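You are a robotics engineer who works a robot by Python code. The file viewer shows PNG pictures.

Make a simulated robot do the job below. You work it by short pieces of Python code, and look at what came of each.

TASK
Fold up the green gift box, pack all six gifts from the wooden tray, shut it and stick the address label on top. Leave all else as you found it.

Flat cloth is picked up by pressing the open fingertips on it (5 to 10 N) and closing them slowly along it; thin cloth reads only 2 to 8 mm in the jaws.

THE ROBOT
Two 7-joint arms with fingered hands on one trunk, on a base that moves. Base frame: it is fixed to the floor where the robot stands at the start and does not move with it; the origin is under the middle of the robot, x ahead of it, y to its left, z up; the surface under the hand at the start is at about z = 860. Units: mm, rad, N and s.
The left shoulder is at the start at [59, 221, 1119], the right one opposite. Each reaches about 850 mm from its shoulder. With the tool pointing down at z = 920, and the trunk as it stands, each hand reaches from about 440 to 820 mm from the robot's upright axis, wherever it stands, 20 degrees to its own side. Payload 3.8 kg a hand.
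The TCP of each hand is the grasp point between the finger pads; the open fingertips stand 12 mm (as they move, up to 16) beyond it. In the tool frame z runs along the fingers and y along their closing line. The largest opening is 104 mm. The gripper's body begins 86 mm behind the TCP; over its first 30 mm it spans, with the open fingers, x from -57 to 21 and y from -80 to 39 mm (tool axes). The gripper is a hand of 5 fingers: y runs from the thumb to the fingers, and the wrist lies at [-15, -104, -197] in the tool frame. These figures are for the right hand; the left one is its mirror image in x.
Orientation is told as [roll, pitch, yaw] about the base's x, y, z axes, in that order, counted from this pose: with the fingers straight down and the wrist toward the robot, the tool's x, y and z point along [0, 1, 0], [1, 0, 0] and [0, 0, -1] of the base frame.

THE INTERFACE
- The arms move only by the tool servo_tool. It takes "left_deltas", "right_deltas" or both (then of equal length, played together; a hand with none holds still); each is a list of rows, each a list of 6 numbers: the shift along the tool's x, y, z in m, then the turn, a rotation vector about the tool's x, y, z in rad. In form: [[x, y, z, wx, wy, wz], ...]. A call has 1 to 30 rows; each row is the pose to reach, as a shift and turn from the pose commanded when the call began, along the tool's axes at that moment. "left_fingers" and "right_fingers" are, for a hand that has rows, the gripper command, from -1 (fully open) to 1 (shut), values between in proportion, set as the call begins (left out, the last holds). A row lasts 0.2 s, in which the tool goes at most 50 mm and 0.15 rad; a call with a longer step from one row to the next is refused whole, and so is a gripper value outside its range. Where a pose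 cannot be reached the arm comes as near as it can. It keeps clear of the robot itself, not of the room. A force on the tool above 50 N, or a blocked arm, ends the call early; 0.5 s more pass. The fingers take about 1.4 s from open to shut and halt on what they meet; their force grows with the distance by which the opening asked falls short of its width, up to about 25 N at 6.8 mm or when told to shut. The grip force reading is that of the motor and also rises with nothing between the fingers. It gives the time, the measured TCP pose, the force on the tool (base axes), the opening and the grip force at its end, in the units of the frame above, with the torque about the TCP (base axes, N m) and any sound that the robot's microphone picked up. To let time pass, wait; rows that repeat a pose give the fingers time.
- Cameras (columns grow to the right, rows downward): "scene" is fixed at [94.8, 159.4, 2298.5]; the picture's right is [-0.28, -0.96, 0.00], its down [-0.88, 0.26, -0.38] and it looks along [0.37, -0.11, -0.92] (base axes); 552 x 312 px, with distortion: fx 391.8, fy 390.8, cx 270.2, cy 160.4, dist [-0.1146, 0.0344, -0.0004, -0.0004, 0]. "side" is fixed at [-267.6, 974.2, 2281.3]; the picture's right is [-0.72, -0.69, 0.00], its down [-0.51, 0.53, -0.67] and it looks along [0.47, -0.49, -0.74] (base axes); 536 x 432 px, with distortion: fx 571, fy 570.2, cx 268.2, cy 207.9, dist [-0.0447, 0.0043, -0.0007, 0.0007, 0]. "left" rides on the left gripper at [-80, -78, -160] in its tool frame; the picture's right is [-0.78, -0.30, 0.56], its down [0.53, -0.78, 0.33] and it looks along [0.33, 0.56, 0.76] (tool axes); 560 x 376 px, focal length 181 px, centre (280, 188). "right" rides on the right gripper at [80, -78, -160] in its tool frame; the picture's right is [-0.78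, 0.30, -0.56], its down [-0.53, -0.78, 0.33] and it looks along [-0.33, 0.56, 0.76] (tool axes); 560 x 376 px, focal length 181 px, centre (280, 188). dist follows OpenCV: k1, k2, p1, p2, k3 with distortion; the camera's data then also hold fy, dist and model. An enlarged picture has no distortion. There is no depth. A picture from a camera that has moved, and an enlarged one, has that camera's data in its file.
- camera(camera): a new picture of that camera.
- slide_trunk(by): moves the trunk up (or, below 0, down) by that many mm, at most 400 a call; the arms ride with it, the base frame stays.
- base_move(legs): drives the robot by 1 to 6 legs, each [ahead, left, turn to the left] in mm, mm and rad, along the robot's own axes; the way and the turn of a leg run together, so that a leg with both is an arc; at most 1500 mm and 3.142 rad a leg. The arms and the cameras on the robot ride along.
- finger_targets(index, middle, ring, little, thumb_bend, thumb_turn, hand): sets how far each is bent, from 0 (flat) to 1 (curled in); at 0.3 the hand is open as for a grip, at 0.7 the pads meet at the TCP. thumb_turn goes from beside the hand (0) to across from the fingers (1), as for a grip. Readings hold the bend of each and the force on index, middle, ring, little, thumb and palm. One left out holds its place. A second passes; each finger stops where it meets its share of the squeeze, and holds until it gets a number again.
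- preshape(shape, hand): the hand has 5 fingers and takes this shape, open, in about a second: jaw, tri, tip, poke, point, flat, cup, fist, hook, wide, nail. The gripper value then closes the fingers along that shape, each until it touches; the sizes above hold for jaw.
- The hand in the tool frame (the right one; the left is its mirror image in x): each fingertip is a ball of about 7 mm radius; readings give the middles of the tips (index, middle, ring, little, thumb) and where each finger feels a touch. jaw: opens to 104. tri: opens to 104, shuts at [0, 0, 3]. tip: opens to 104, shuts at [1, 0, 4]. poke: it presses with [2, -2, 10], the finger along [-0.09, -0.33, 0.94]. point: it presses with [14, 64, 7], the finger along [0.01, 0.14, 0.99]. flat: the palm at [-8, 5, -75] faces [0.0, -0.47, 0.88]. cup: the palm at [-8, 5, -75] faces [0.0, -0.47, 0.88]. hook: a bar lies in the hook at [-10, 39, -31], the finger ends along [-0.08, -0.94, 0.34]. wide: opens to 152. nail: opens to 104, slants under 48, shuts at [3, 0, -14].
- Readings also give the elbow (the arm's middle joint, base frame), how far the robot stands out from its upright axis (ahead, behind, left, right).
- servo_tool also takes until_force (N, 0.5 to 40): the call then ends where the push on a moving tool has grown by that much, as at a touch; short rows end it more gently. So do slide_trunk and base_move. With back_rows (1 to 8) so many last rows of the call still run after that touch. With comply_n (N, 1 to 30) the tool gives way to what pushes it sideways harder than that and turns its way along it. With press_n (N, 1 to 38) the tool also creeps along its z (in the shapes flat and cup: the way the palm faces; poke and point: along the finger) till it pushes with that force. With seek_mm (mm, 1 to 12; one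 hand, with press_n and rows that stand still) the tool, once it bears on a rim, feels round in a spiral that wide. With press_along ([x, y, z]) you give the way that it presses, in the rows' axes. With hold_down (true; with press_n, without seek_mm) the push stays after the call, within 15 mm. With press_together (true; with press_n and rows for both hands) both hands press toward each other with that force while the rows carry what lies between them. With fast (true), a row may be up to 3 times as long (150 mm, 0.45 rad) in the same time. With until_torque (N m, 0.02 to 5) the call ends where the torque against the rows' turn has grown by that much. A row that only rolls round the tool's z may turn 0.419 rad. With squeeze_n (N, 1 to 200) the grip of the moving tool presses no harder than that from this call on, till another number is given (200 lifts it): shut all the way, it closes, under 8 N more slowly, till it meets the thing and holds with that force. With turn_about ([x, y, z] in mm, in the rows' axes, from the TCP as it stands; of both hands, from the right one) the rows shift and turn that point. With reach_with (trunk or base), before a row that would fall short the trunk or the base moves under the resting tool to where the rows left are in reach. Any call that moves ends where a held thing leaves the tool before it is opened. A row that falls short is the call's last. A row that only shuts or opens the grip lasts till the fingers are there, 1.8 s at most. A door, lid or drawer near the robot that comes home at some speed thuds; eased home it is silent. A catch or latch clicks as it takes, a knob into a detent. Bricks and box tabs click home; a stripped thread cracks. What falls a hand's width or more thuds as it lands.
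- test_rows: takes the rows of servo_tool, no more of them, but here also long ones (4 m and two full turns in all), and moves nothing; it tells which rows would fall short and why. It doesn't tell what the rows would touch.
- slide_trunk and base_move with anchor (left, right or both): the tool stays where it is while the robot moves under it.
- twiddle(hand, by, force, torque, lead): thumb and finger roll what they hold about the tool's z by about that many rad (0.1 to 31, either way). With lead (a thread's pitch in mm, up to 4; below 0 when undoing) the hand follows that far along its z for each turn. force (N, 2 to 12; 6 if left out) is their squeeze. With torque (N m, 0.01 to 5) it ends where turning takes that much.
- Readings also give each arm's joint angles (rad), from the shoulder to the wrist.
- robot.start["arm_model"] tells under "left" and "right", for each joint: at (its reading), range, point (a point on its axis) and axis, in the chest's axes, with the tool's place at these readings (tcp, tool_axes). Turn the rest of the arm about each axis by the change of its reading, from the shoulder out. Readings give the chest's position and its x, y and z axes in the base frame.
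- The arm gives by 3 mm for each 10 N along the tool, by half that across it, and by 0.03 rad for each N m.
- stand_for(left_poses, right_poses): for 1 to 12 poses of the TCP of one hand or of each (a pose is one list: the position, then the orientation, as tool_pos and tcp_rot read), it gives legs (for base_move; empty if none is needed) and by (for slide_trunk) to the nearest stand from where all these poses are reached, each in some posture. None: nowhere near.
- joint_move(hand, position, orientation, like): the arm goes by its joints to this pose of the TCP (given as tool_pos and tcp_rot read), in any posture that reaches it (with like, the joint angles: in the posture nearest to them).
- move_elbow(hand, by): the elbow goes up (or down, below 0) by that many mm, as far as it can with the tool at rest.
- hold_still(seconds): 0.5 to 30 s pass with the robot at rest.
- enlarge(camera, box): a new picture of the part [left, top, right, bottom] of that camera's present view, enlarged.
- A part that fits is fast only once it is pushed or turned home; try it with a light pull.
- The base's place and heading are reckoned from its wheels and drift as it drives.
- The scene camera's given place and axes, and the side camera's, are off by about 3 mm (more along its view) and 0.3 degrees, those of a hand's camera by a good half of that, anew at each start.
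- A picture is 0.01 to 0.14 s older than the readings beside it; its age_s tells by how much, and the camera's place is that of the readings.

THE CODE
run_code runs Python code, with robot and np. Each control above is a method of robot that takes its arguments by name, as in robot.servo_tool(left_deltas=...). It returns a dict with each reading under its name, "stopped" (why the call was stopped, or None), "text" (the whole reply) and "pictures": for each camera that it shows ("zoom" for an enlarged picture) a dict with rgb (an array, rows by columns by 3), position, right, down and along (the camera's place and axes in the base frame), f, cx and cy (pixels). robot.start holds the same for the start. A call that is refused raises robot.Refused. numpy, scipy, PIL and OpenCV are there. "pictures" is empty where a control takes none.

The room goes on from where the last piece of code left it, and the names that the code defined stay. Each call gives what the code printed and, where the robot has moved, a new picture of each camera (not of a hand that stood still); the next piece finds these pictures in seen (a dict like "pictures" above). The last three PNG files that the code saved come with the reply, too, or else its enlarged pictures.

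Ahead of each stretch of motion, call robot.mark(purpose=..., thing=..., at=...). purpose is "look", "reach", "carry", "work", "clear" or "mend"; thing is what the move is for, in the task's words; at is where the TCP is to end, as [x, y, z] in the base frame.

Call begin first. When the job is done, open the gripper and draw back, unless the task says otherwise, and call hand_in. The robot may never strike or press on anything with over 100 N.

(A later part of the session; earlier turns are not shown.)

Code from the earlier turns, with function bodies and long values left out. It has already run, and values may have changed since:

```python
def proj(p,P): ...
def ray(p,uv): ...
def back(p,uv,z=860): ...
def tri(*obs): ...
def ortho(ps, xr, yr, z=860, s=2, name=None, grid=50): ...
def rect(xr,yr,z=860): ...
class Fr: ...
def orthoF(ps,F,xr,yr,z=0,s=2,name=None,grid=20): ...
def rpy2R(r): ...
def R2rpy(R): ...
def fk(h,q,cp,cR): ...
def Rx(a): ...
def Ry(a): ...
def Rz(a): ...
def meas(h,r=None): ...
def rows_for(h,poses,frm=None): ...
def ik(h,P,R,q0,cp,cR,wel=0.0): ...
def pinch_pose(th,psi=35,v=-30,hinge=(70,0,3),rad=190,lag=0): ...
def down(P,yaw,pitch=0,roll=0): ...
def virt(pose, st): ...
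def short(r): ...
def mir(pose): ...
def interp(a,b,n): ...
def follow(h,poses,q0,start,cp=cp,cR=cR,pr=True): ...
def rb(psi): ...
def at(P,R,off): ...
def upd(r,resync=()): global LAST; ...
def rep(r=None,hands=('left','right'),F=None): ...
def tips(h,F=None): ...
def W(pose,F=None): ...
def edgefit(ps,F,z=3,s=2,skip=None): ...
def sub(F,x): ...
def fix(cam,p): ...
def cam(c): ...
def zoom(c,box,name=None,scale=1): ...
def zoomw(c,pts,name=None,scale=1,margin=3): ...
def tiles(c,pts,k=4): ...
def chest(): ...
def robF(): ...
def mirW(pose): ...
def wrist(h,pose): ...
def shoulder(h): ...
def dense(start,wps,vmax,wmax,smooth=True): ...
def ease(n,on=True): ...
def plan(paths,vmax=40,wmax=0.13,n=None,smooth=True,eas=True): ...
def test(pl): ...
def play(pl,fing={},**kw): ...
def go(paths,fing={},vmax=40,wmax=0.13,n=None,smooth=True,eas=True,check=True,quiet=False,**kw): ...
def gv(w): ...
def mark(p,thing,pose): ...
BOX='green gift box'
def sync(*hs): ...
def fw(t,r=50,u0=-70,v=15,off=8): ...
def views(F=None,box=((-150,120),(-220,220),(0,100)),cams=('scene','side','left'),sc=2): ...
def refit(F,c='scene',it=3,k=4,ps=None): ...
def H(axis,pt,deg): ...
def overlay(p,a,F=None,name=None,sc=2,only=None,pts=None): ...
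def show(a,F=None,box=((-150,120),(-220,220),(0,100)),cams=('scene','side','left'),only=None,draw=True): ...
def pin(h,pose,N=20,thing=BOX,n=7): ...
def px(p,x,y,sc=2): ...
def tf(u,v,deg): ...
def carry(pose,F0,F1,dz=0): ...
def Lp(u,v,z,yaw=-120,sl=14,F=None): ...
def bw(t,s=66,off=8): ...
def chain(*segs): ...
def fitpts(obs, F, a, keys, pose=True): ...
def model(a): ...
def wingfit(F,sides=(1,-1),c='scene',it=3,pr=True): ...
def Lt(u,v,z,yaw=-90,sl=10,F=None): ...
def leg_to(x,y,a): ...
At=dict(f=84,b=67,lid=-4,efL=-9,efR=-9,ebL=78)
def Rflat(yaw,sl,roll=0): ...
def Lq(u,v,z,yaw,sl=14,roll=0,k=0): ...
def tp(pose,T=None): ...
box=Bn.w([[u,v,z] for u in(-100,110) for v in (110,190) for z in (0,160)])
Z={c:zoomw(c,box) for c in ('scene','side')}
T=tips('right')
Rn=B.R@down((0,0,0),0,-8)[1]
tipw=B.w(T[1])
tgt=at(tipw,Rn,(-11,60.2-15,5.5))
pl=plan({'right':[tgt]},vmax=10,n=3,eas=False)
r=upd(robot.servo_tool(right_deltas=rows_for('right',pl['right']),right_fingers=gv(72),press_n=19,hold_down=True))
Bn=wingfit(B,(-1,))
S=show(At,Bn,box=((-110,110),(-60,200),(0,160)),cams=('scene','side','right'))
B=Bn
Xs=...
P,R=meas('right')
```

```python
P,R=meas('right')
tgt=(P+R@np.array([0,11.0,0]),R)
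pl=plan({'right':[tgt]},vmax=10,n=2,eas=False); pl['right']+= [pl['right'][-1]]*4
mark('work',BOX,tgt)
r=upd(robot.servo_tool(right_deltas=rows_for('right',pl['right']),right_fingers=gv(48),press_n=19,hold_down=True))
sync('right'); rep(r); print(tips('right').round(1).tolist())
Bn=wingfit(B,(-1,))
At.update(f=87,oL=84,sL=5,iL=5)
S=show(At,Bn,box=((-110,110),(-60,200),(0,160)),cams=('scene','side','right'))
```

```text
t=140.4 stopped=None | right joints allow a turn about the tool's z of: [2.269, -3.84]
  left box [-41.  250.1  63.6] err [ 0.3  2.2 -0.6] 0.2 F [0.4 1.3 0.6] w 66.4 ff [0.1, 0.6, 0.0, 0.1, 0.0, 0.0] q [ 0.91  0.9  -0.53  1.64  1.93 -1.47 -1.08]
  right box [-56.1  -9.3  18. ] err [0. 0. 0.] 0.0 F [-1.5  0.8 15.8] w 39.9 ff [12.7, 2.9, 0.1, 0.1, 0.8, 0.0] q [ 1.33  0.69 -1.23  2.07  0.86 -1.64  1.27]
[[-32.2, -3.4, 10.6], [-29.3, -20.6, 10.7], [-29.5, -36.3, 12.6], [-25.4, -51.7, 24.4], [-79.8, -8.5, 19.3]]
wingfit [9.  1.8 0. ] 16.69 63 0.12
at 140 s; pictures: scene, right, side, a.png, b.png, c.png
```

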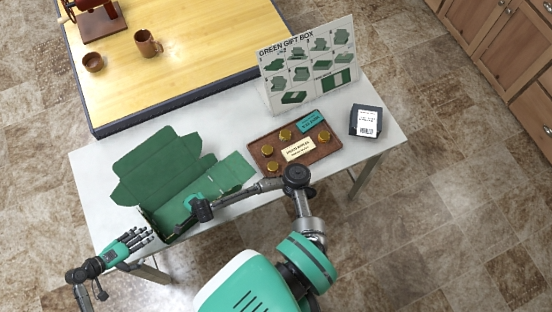

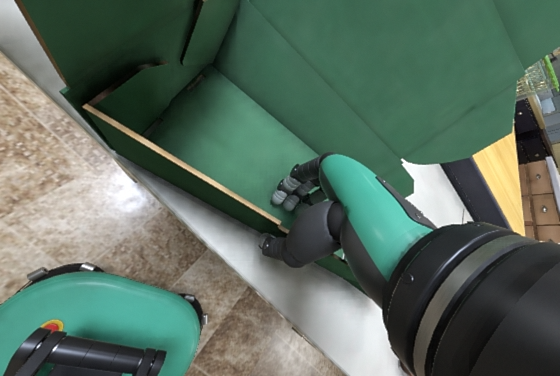

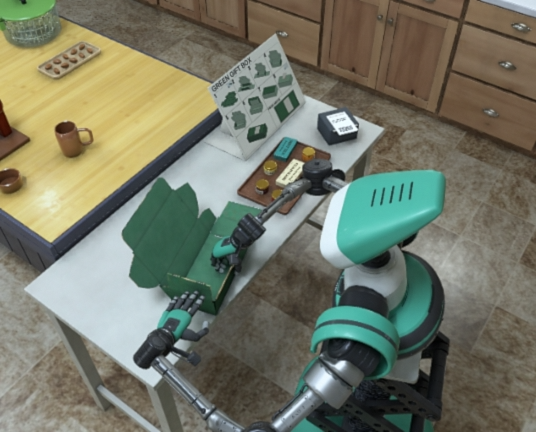

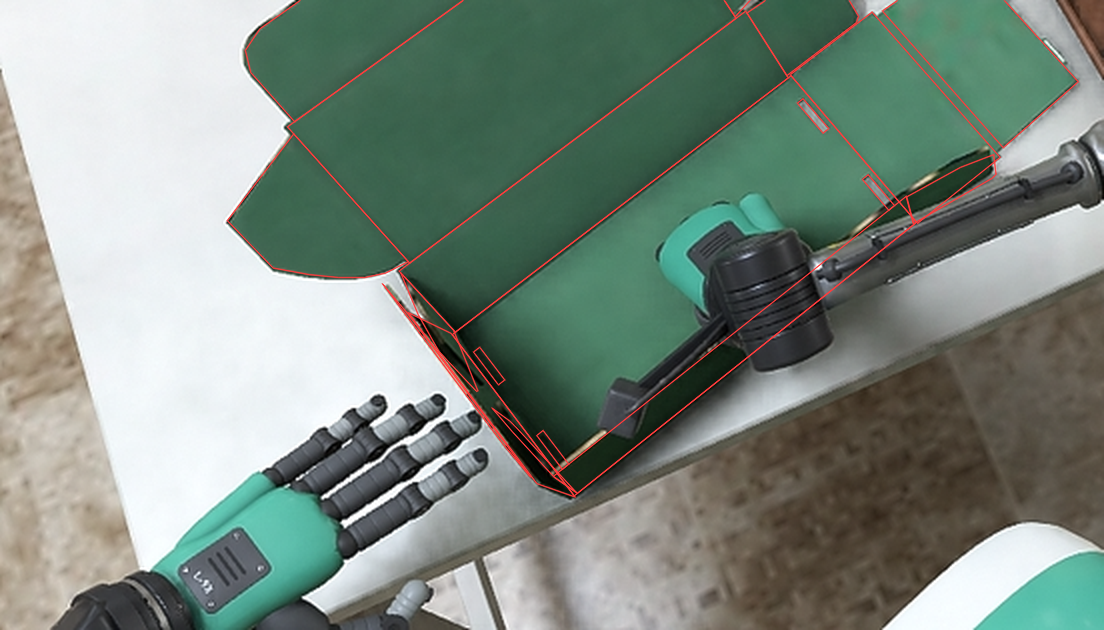

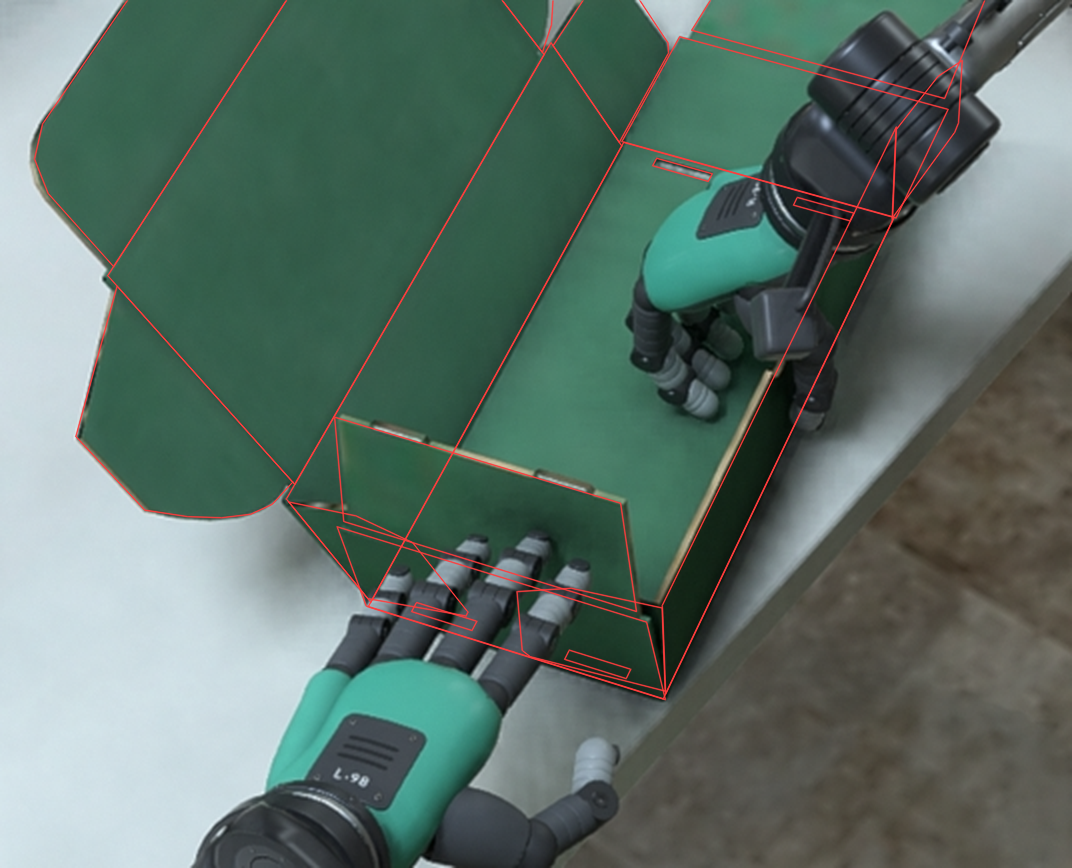

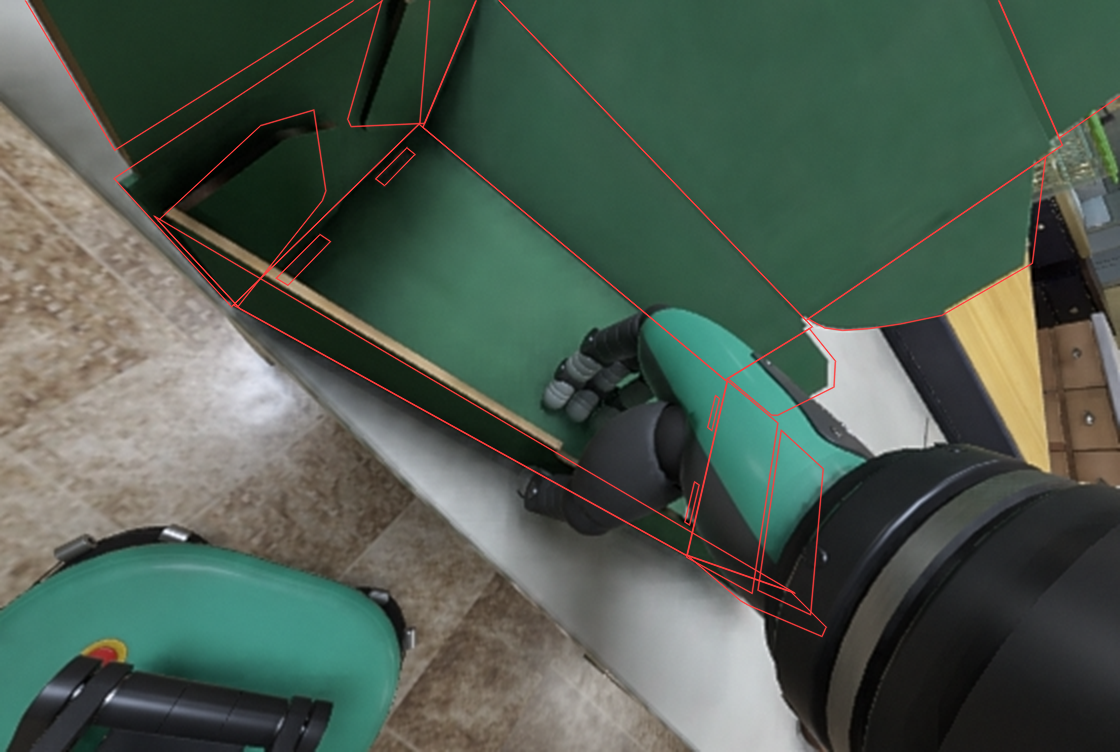

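```python
B=Bn; B2=B
def Lj(w,z,p,op,u=-20,F=None):
    # finger tips at w (outward from the left hinge line) and z; op = opening
    return W(at((u,140.5+w,z),down((0,0,0),-90,p)[1],(0,op/2+7.5,4.5)),F or B)
ph2=[Lj(32,108,36,66),Lj(8,127,46,66),Lj(-22,125,48,66),Lj(-46,104,45,66)]
for p_ in ph2: print(B.l(p_[0]).round(0), B.l(p_[0]+p_[1]@[0,-40.5,4]).round(0), round(np.linalg.norm(wrist('left',p_)-shoulder('left'))))
sync('left')
pl=plan({'left':ph2},vmax=20); print(len(pl['left']),test(pl))
ph3=[Lj(-52,68,24,50),Lj(-35,40,6,29),Lj(-14,30,0,7)]
print(test(plan({'left':ph2+ph3},vmax=20)))
mark('work',BOX,ph2[-1])
r=upd(robot.preshape(shape='jaw',hand='left')); rep(r); print(tips('left').round(0).tolist())
S=show(At,B,box=((-110,110),(60,330),(0,160)),cams=('side','left'),draw=False)
```

```text
[-20. 208.  88.] [-20. 238.  61.] 499
[-20. 180. 101.] [-20. 205.  69.] 499
[-20. 149.  98.] [-20. 173.  65.] 494
[-20. 126.  79.] [-20. 152.  47.] 491
9 True
True
t=141.4 stopped=None
  left box [-40.6 250.1  63.2] err [ 0.2 -0.1 -0.4] 0.1 F [ 0.3  1.3 -0.3] w 100.7 ff [0.0, 0.3, 0.1, 0.1, 0.1, 0.1] q [ 0.91  0.9  -0.53  1.64  1.92 -1.47 -1.08]
  right box [-54.6  -9.7  17.9] err [ 1.4 -0.5 -0.1] 0.3 F [ 1.2  1.  17.5] w 37.8 ff [12.4, 4.6, 0.0, 0.0, 1.2, 0.1] q [ 1.33  0.69 -1.23  2.07  0.86 -1.64  1.27]
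[[-45.0, 192.0, 76.0], [-28.0, 190.0, 77.0], [-11.0, 188.0, 83.0], [7.0, 201.0, 99.0], [-47.0, 304.0, 44.0]]
at 141 s; pictures: scene, left, side, a.png, b.png
```

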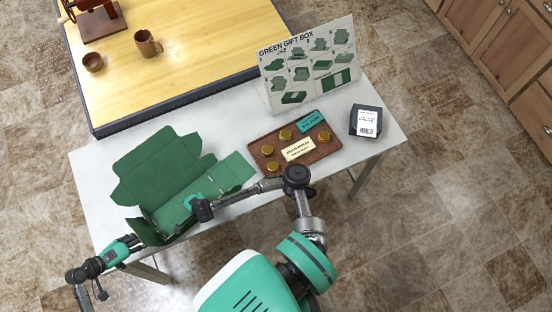

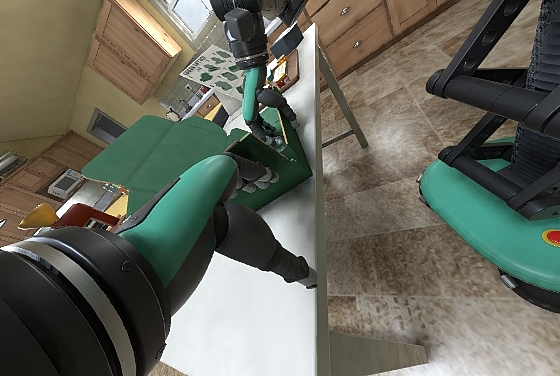

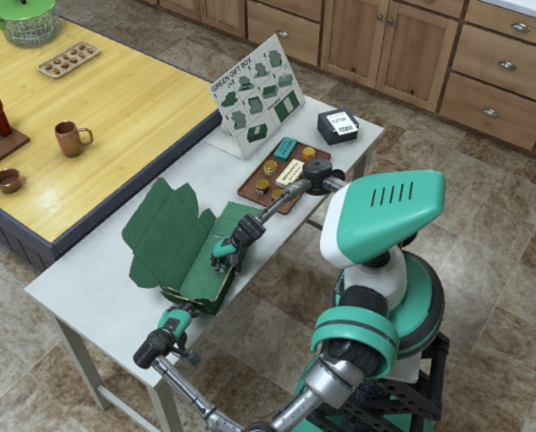

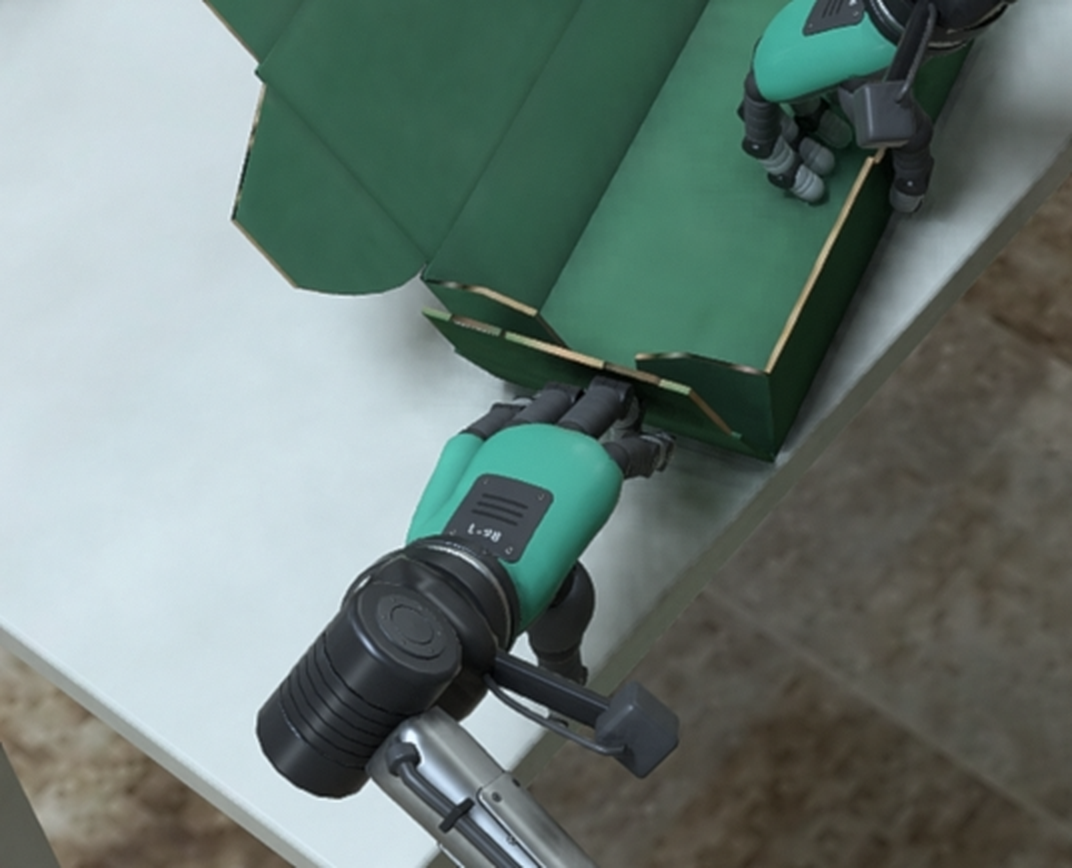

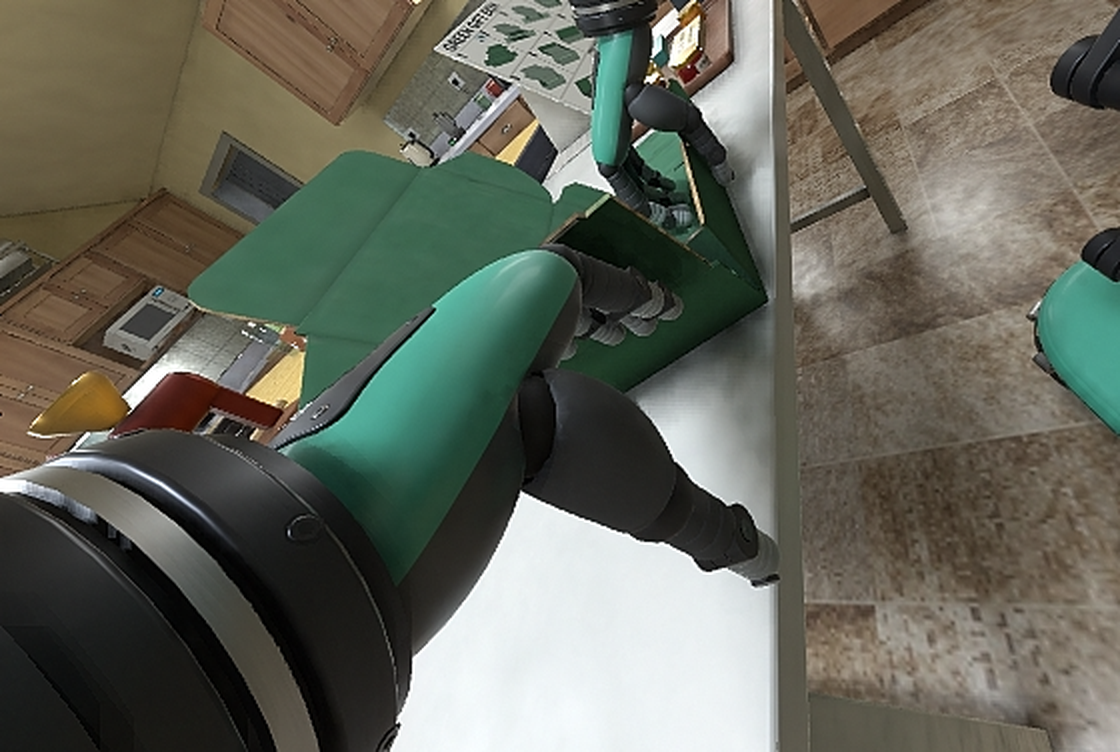

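```python
sync('left')
mark('work',BOX,ph2[-1])
r=go({'left':ph2},{'left':gv(66)},vmax=18); rep(r,('right',)); print(tips('left').round(0).tolist())
Bn=wingfit(B,(-1,))
At.update(f=88,oL=90,sL=36,iL=34,efL=90,ebL=91)
S=show(At,Bn,box=((-100,110),(40,200),(0,130)),cams=('scene','side','right'))
```

```text
t=144.0 stopped=None | left joints allow a turn about the tool's z of: [1.92, -3.84]
  left box [-18.1 125.2  78.9] err [ 1.9 -1.1  0.4] 0.4 F [0.3 2.6 2.3] w 67.3 ff [0.0, 3.5, 0.1, 0.0, 0.1, 0.0] q [ 0.81  0.61 -0.5   1.51  2.14 -1.28 -1.24]
t=144.0 stopped=None | left joints allow a turn about the tool's z of: [1.92, -3.84]
  right box [-54.4  -9.6  17.6] err [ 1.7 -0.4 -0.4] 0.2 F [ 1.5 -0.7 19.5] w 37.1 ff [13.3, 5.3, 0.1, 0.1, 1.1, 0.0] q [ 1.33  0.7  -1.23  2.07  0.86 -1.64  1.27]
[[-24.0, 94.0, 105.0], [-8.0, 94.0, 104.0], [9.0, 96.0, 108.0], [24.0, 103.0, 117.0], [-18.0, 151.0, 47.0]]
wingfit [9.3 1.8 0. ] 16.61 63 0.22
at 144 s; pictures: scene, left, side, a.png, b.png, c.png
```

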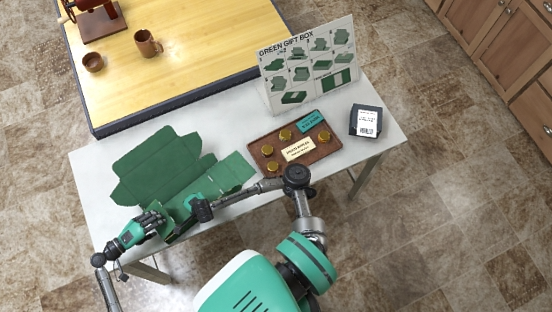

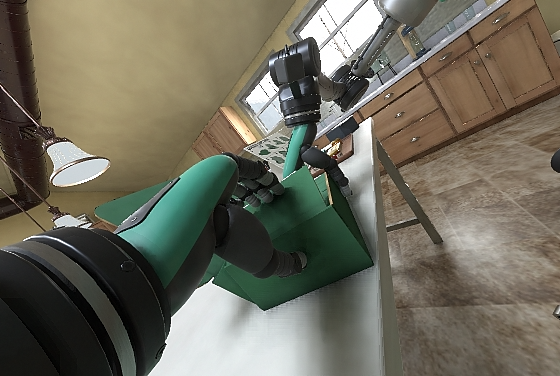

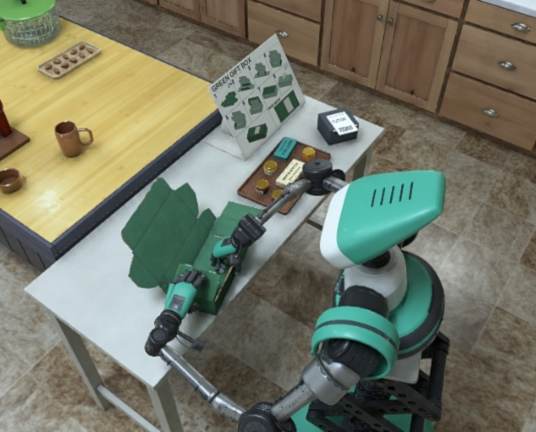

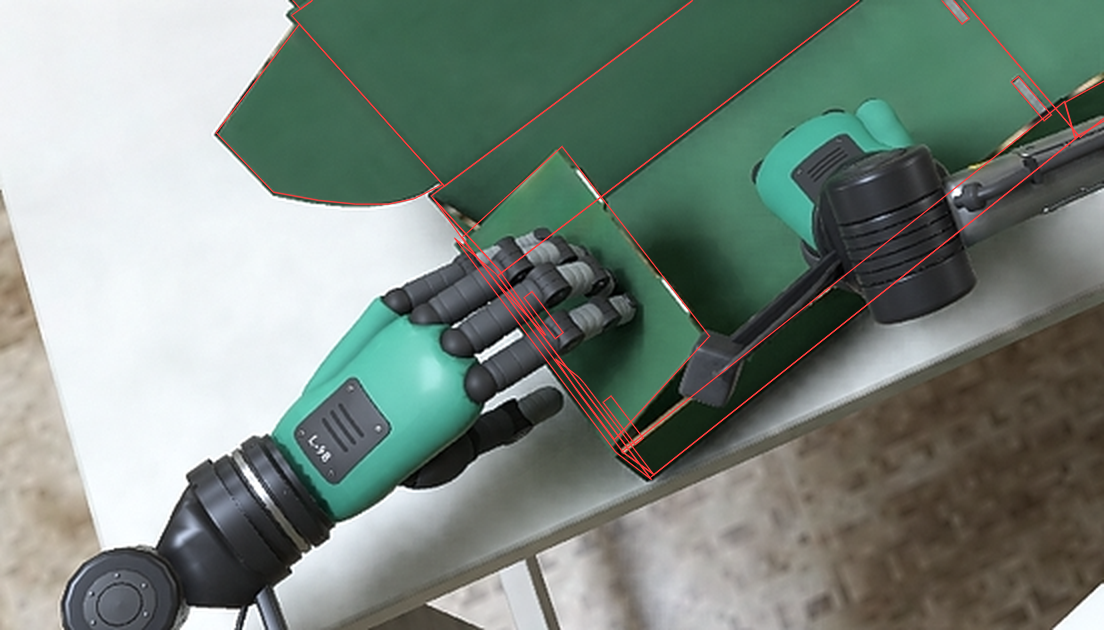

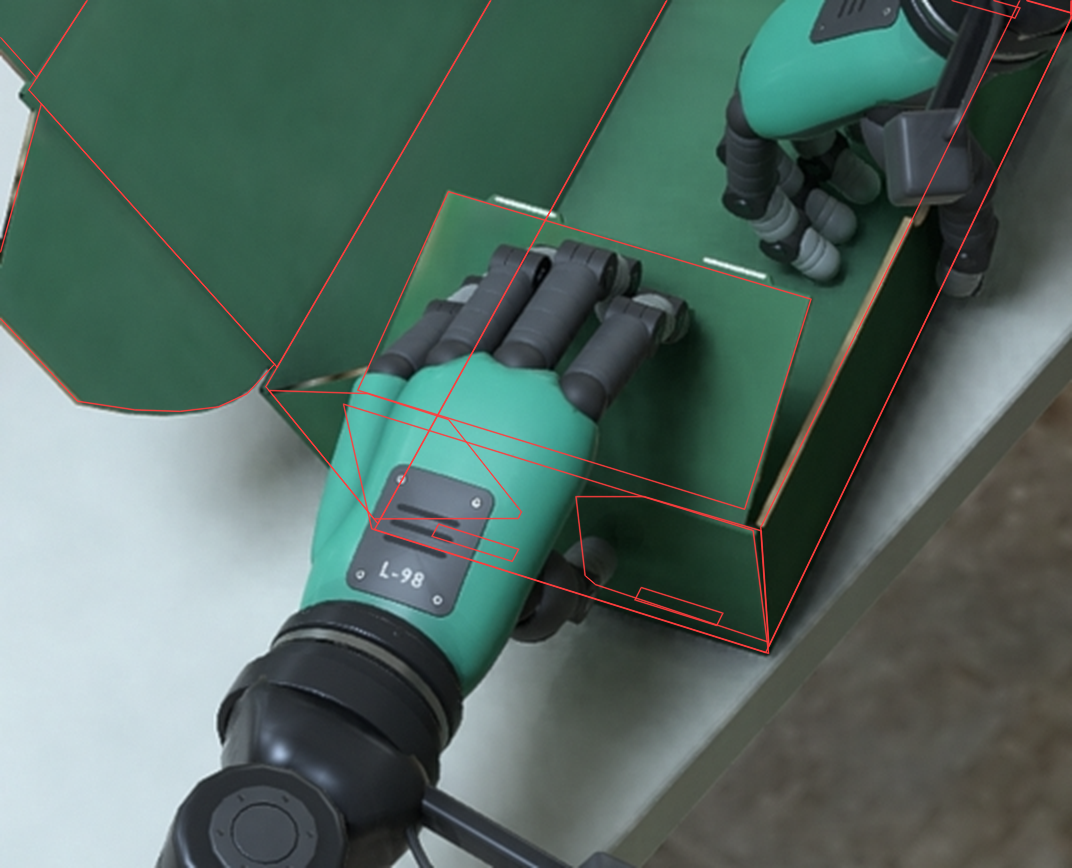

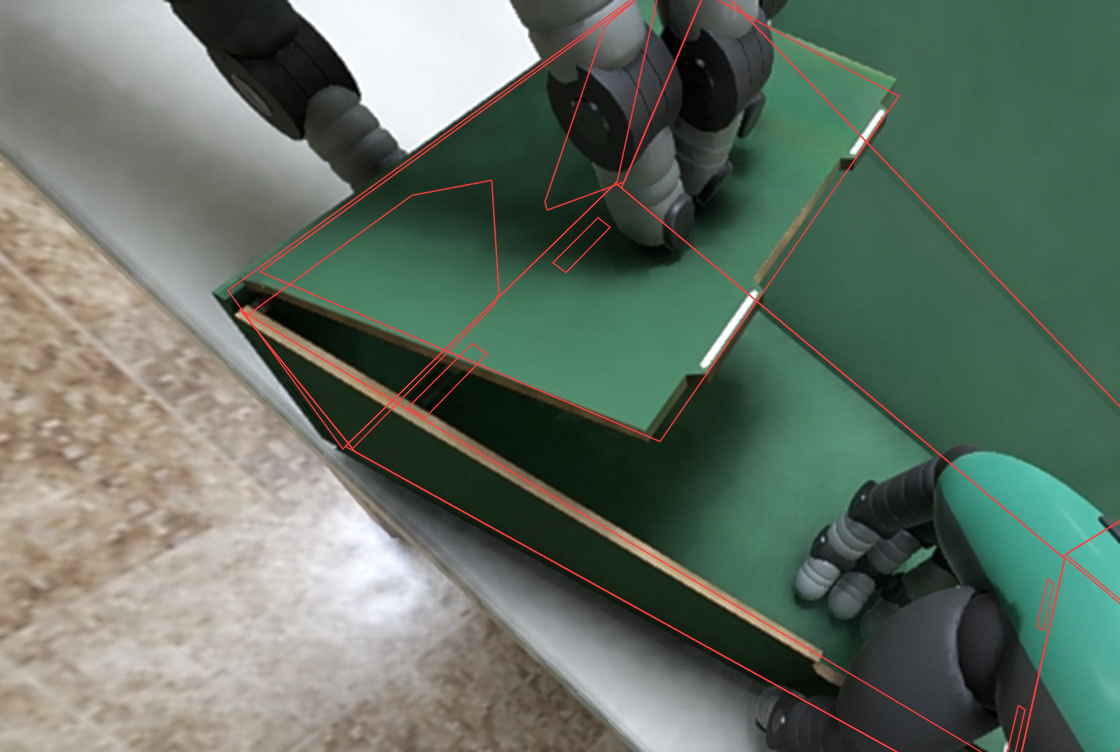

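```python
B=Bn; B2=B
M=model(At); E=M['tuck'][3]; print(E.round(0))
def Rh(u,z,v=25,p=10,op=104): return W(at((u,v-11,z),down((0,0,0),0,p)[1],(-11,op/2+7.5,4)),B)
sync('right')
a0=W(down((-52,-12,75),0,-6),B); 
reach=[a0,Rh(25,135,0,0),Rh(120,232,15,6),Rh(E[0]-5,E[2]+26),Rh(E[0]+16,E[2]+6),Rh(E[0]+10,E[2]-20)]
rr=np.hypot(E[0]-70,E[2]-3)
pull=[Rh(70+rr*np.cos(np.radians(t))+7-18*np.cos(np.radians(t)),3+(rr-18)*np.sin(np.radians(t))-3) for t in (66,74,82,88)]
pl=chain(({'right':reach},dict(vmax=42)),({'right':pull},dict(vmax=25)))
print(len(pl['right']),test(pl),[B.l(p_[0]).round(0).tolist() for p_ in reach+pull])
```

```text
[ 201. -105.  239.]
18 True [[-52.0, -12.0, 75.0], [-34.0, -0.0, 139.0], [60.0, 15.0, 230.0], [136.0, 25.0, 258.0], [157.0, 25.0, 238.0], [151.0, 25.0, 212.0], [120.0, 25.0, 223.0], [87.0, 25.0, 235.0], [53.0, 25.0, 243.0], [26.0, 25.0, 245.0]]
at 144 s; pictures: scene, side
```

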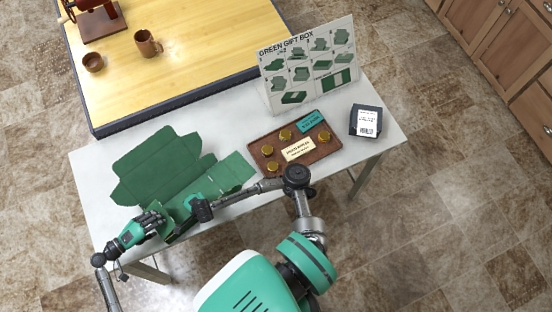

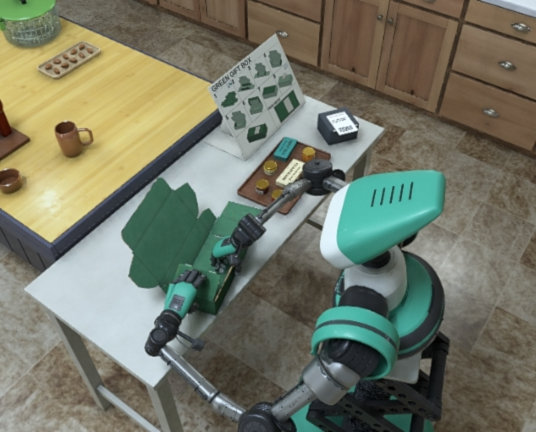

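```python
up6=lambda p_:(p_[0]+[0,0,6],p_[1])
mark('reach',BOX,reach[4])
r=go({'right':[up6(p_) for p_ in reach[:5]]},{'right':-1},vmax=42); rep(r,('left',)); print(tips('right').round(0).tolist())
sync('right')
Bn=wingfit(B,(-1,))
At.update(f=84,ebL=108)
S=show(At,Bn,box=((-100,210),(-20,200),(0,240)),cams=('scene','side','right'))
```

```text
t=146.6 stopped=None | right joints allow a turn about the tool's z of: [1.047, -1.396]
  right box [158.6  26.1 227.7] err [  1.2   1.1 -16.8] 1.6 F [0.3 0.4 0. ] w 103.4 ff [0.1, 0.0, 0.0, 0.0, 0.0, 0.0] q [ 1.76  0.27 -1.14  1.21  0.8  -1.48  0.85]
t=146.6 stopped=None | right joints allow a turn about the tool's z of: [1.047, -1.396]
  left box [-17.5 124.5  78.7] err [ 2.9 -1.8  0.2] 0.3 F [0.3 1.5 1.9] w 66.8 ff [0.0, 2.8, 0.0, 0.0, 0.0, 0.0] q [ 0.81  0.61 -0.5   1.5   2.13 -1.28 -1.25]
[[216.0, 33.0, 233.0], [218.0, 16.0, 232.0], [218.0, -0.0, 237.0], [210.0, -16.0, 253.0], [101.0, 26.0, 217.0]]
wingfit [10.7 -0.5  0. ] 16.63 35 0.22
at 147 s; pictures: scene, right, side, a.png, b.png, c.png
```

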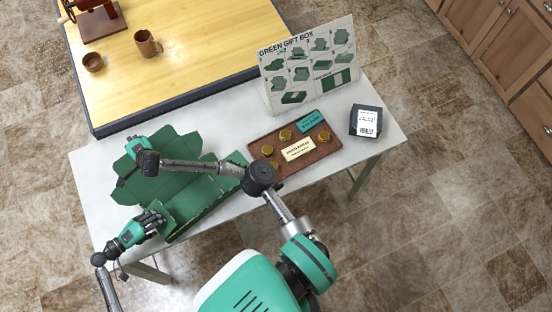

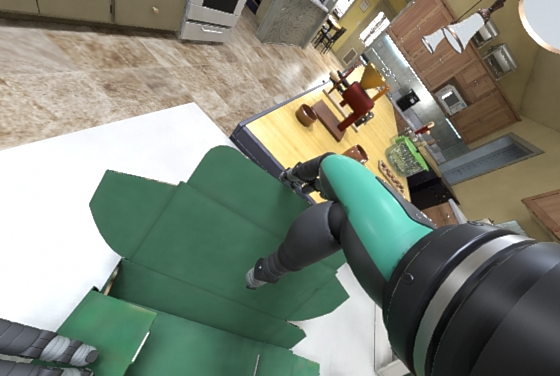

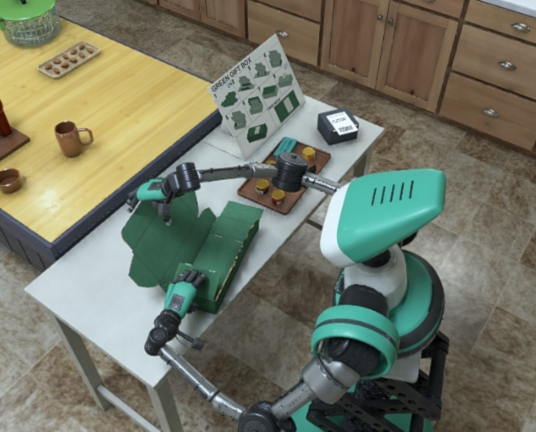

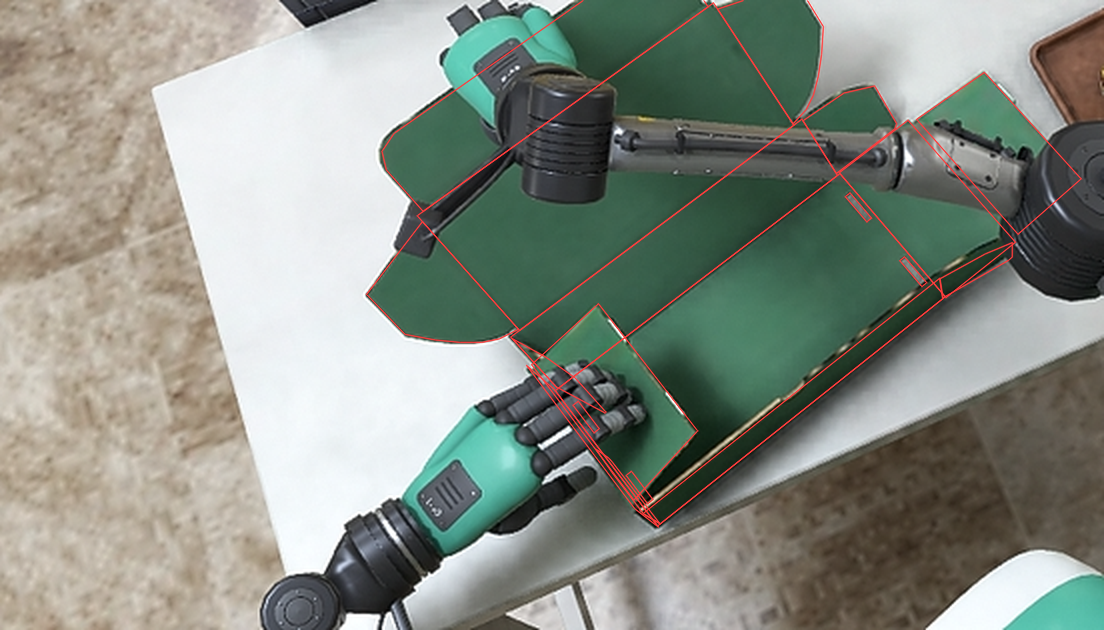

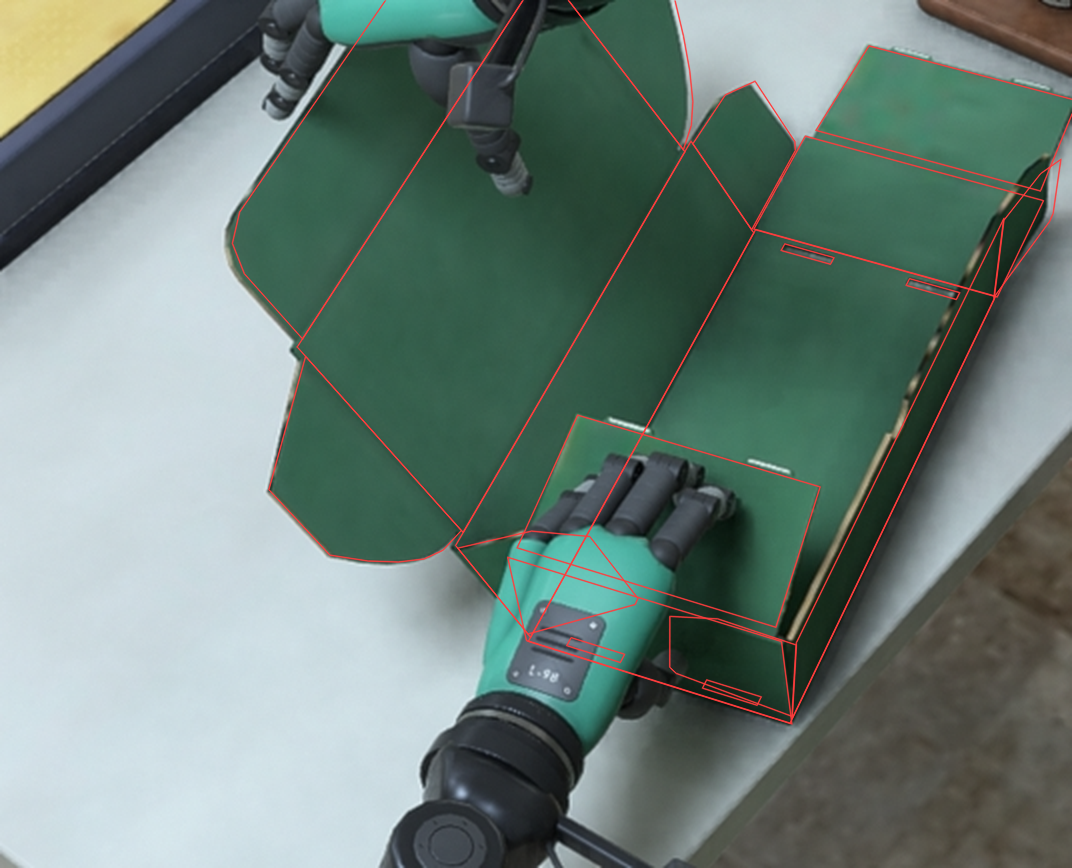

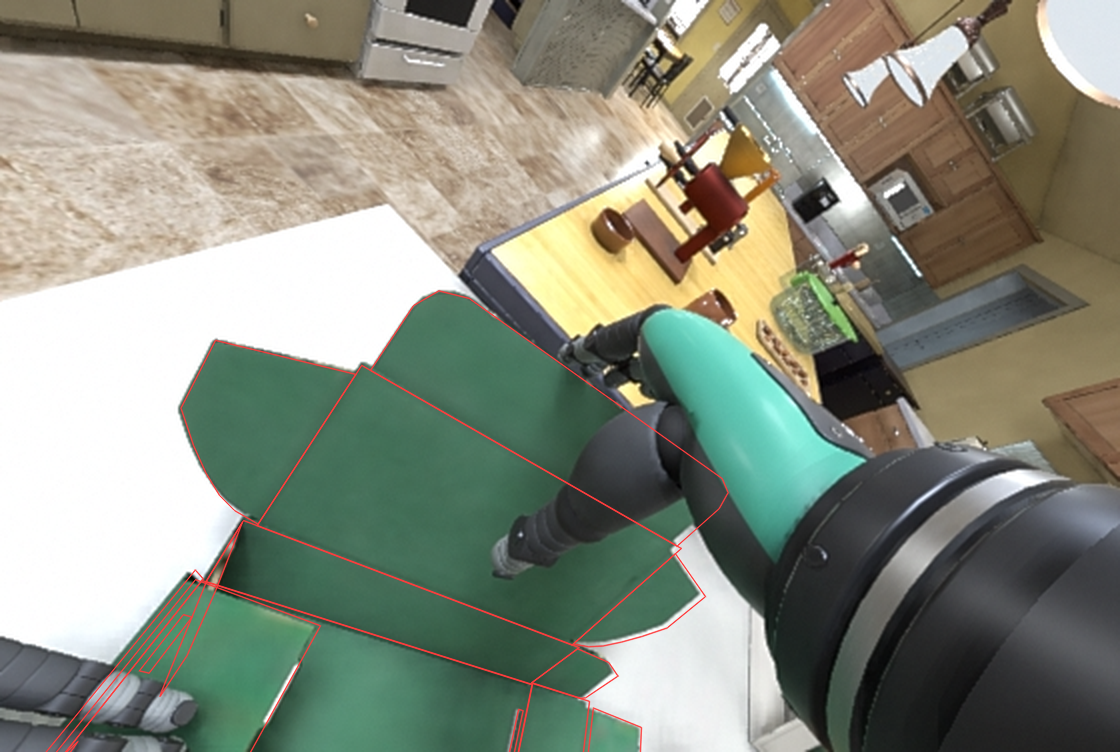

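```python
B=Bn; B2=B
pull=[Rh(E[0]+10,E[2]-20)]+[Rh(70+rr*np.cos(np.radians(t))+7-18*np.cos(np.radians(t)),3+(rr-18)*np.sin(np.radians(t))-3) for t in (66,74,81,86)]
mark('work',BOX,pull[-1])
r=go({'right':pull},vmax=24); rep(r,('left',)); print(tips('right').round(0).tolist())
Bn=wingfit(B,(-1,))
At.update(f=87,ebL=90,b=89,lid=-5,tuck=-1)
S=show(At,Bn,box=((-100,110),(-20,200),(0,140)),cams=('scene','side','right'))
```

```text
t=148.7 stopped=None | right joints allow a turn about the tool's z of: [1.92, -2.443]
  right box [ 36.   25.1 244.9] err [0.7 0.1 0.3] 0.1 F [ 1.3 -0.3  0.8] w 102.7 ff [0.7, 0.0, 0.0, 0.0, 0.1, 0.0] q [ 1.72  0.46 -1.09  1.79  0.84 -1.76  1.1 ]
t=148.7 stopped=None | right joints allow a turn about the tool's z of: [1.92, -2.443]
  left box [-18.7 127.3  78.3] err [ 2.4 -1.7 -0.2] 0.4 F [-0.7  1.2  1.8] w 67.4 ff [0.0, 1.7, 0.1, 0.0, 0.1, 0.0] q [ 0.81  0.61 -0.5   1.51  2.13 -1.28 -1.25]
[[91.0, 30.0, 251.0], [95.0, 14.0, 251.0], [95.0, -2.0, 255.0], [88.0, -18.0, 272.0], [-22.0, 25.0, 233.0]]
wingfit [-3.1 -9.5  0. ] 16.76 34 0.34
at 149 s; pictures: scene, right, side, a.png, b.png, c.png
```

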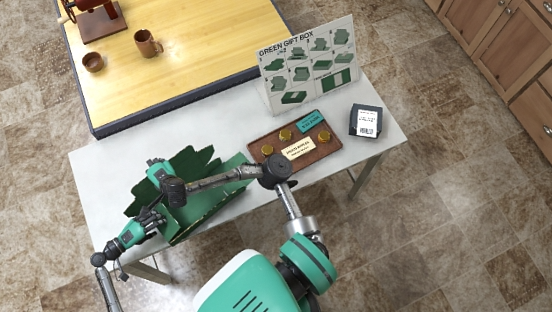

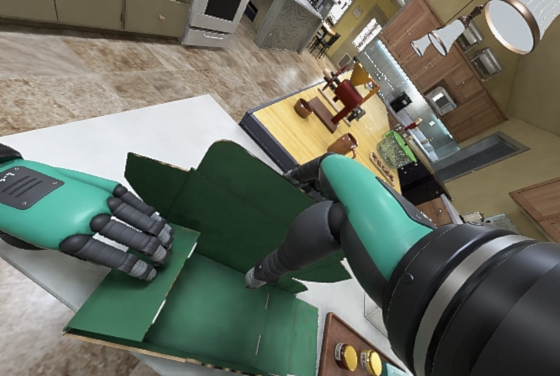

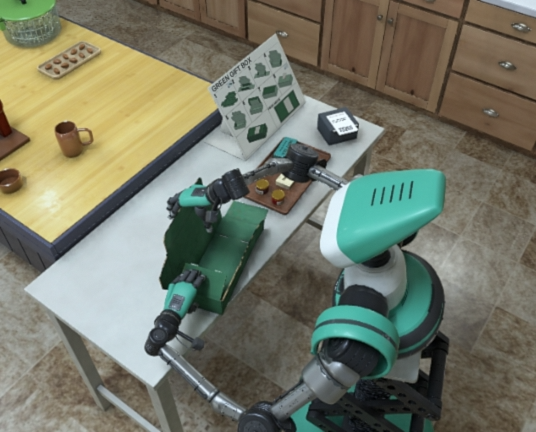

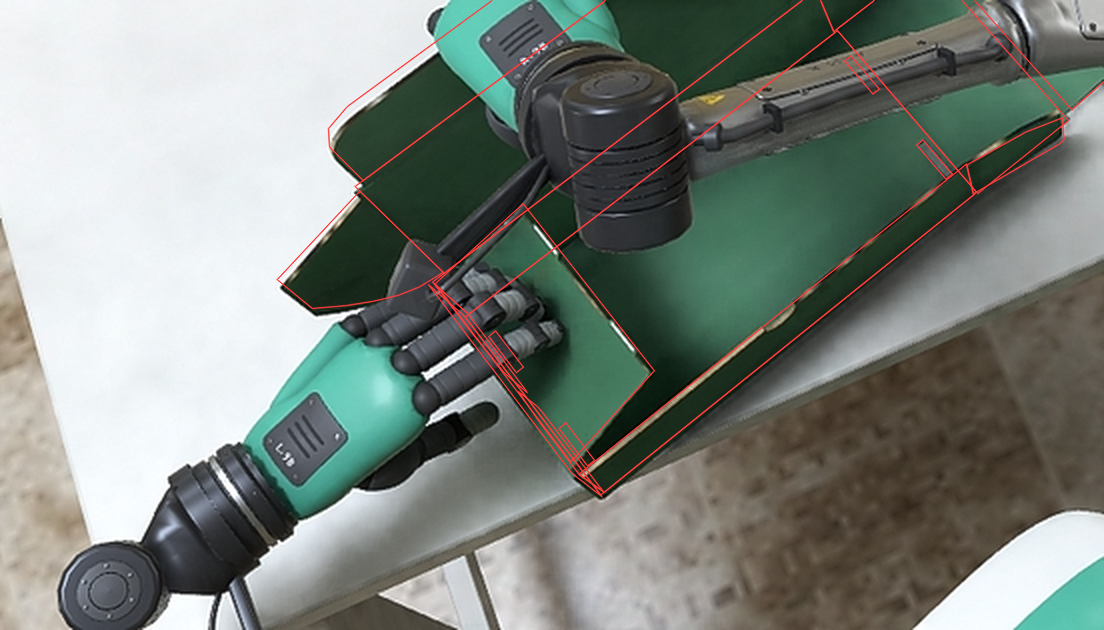

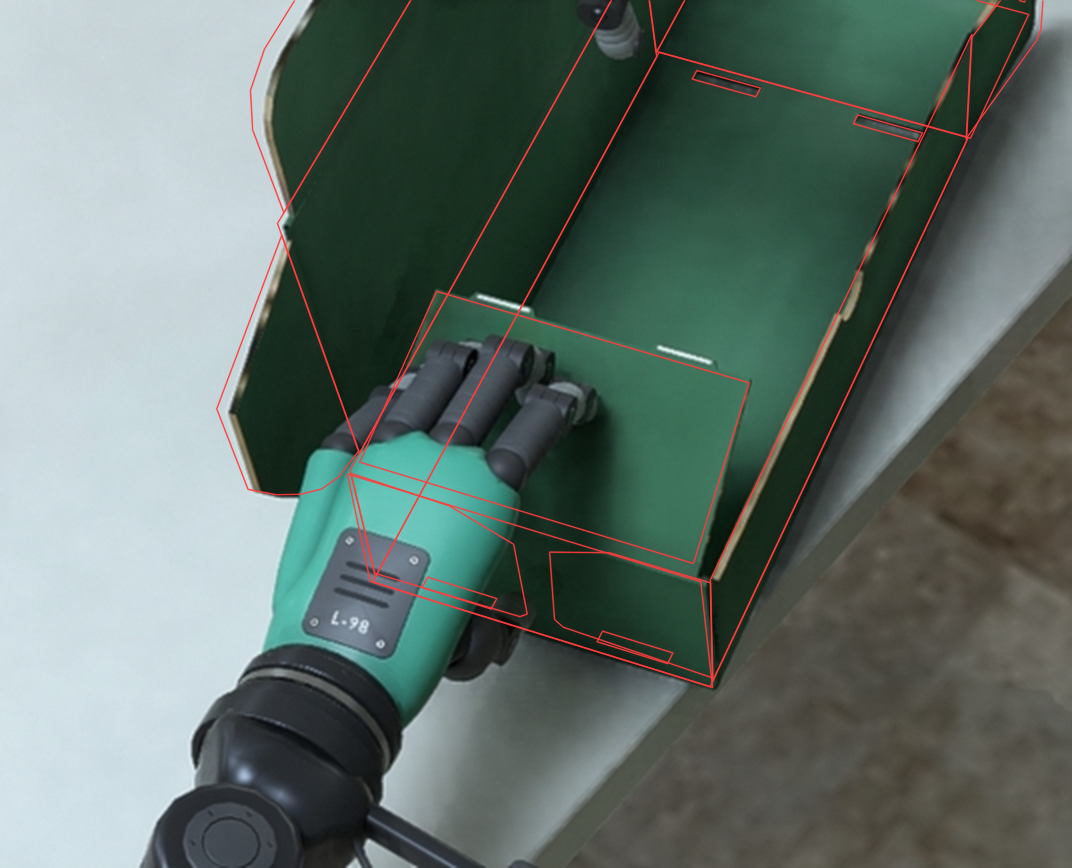

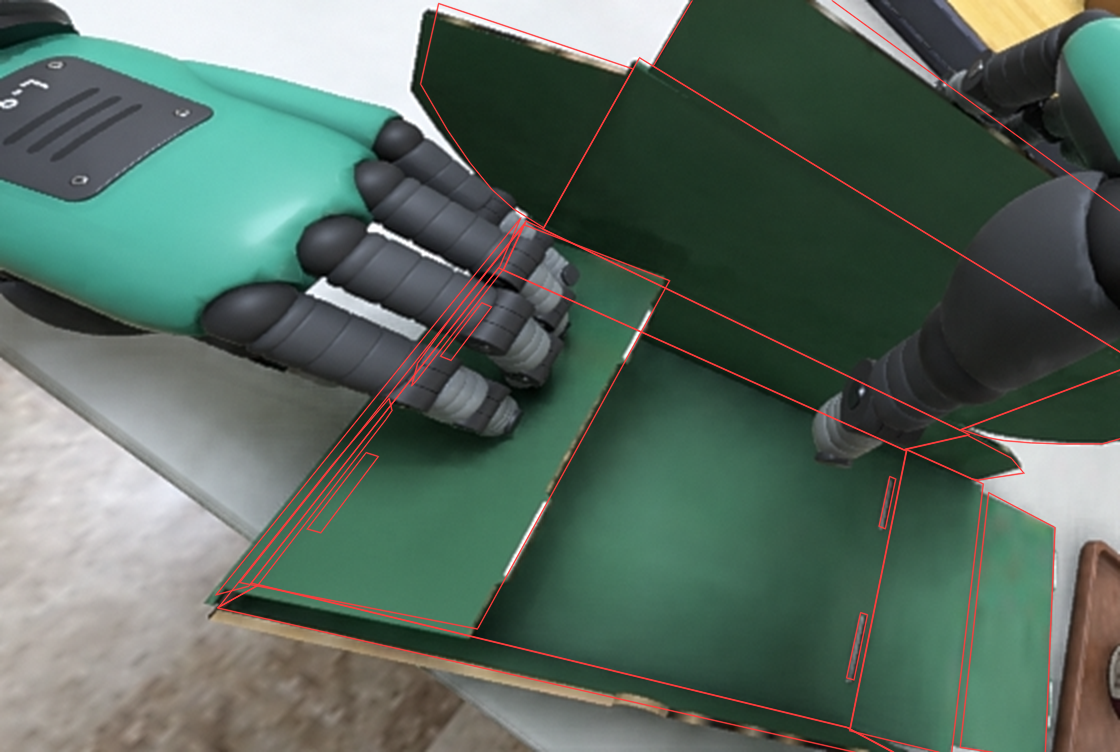

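```python
B=Bn; B2=B
print(tips('right').round(0).tolist(), tips('left').round(0).tolist())
Z={}
Z['side']=zoomw('side',B.w([[u,v,z] for u in(40,110) for v in (-200,200) for z in (0,270)]))
Z['right']=zoomw('right',B.w([[u,v,z] for u in(40,90) for v in (-210,-100) for z in (0,90)]))
Z['left']=zoomw('left',B.w([[u,v,z] for u in(-80,90) for v in (100,190) for z in (0,100)]))
for c,n in zip(Z,('a.png','b.png','c.png')): overlay(Z[c],At,B,n)
```

```text
[[106.0, 35.0, 251.0], [111.0, 19.0, 251.0], [111.0, 3.0, 255.0], [104.0, -14.0, 272.0], [-6.0, 30.0, 233.0]] [[-8.0, 101.0, 104.0], [9.0, 102.0, 104.0], [24.0, 103.0, 107.0], [40.0, 110.0, 117.0], [-3.0, 158.0, 47.0]]
at 149 s; pictures: a.png, b.png, c.png
```

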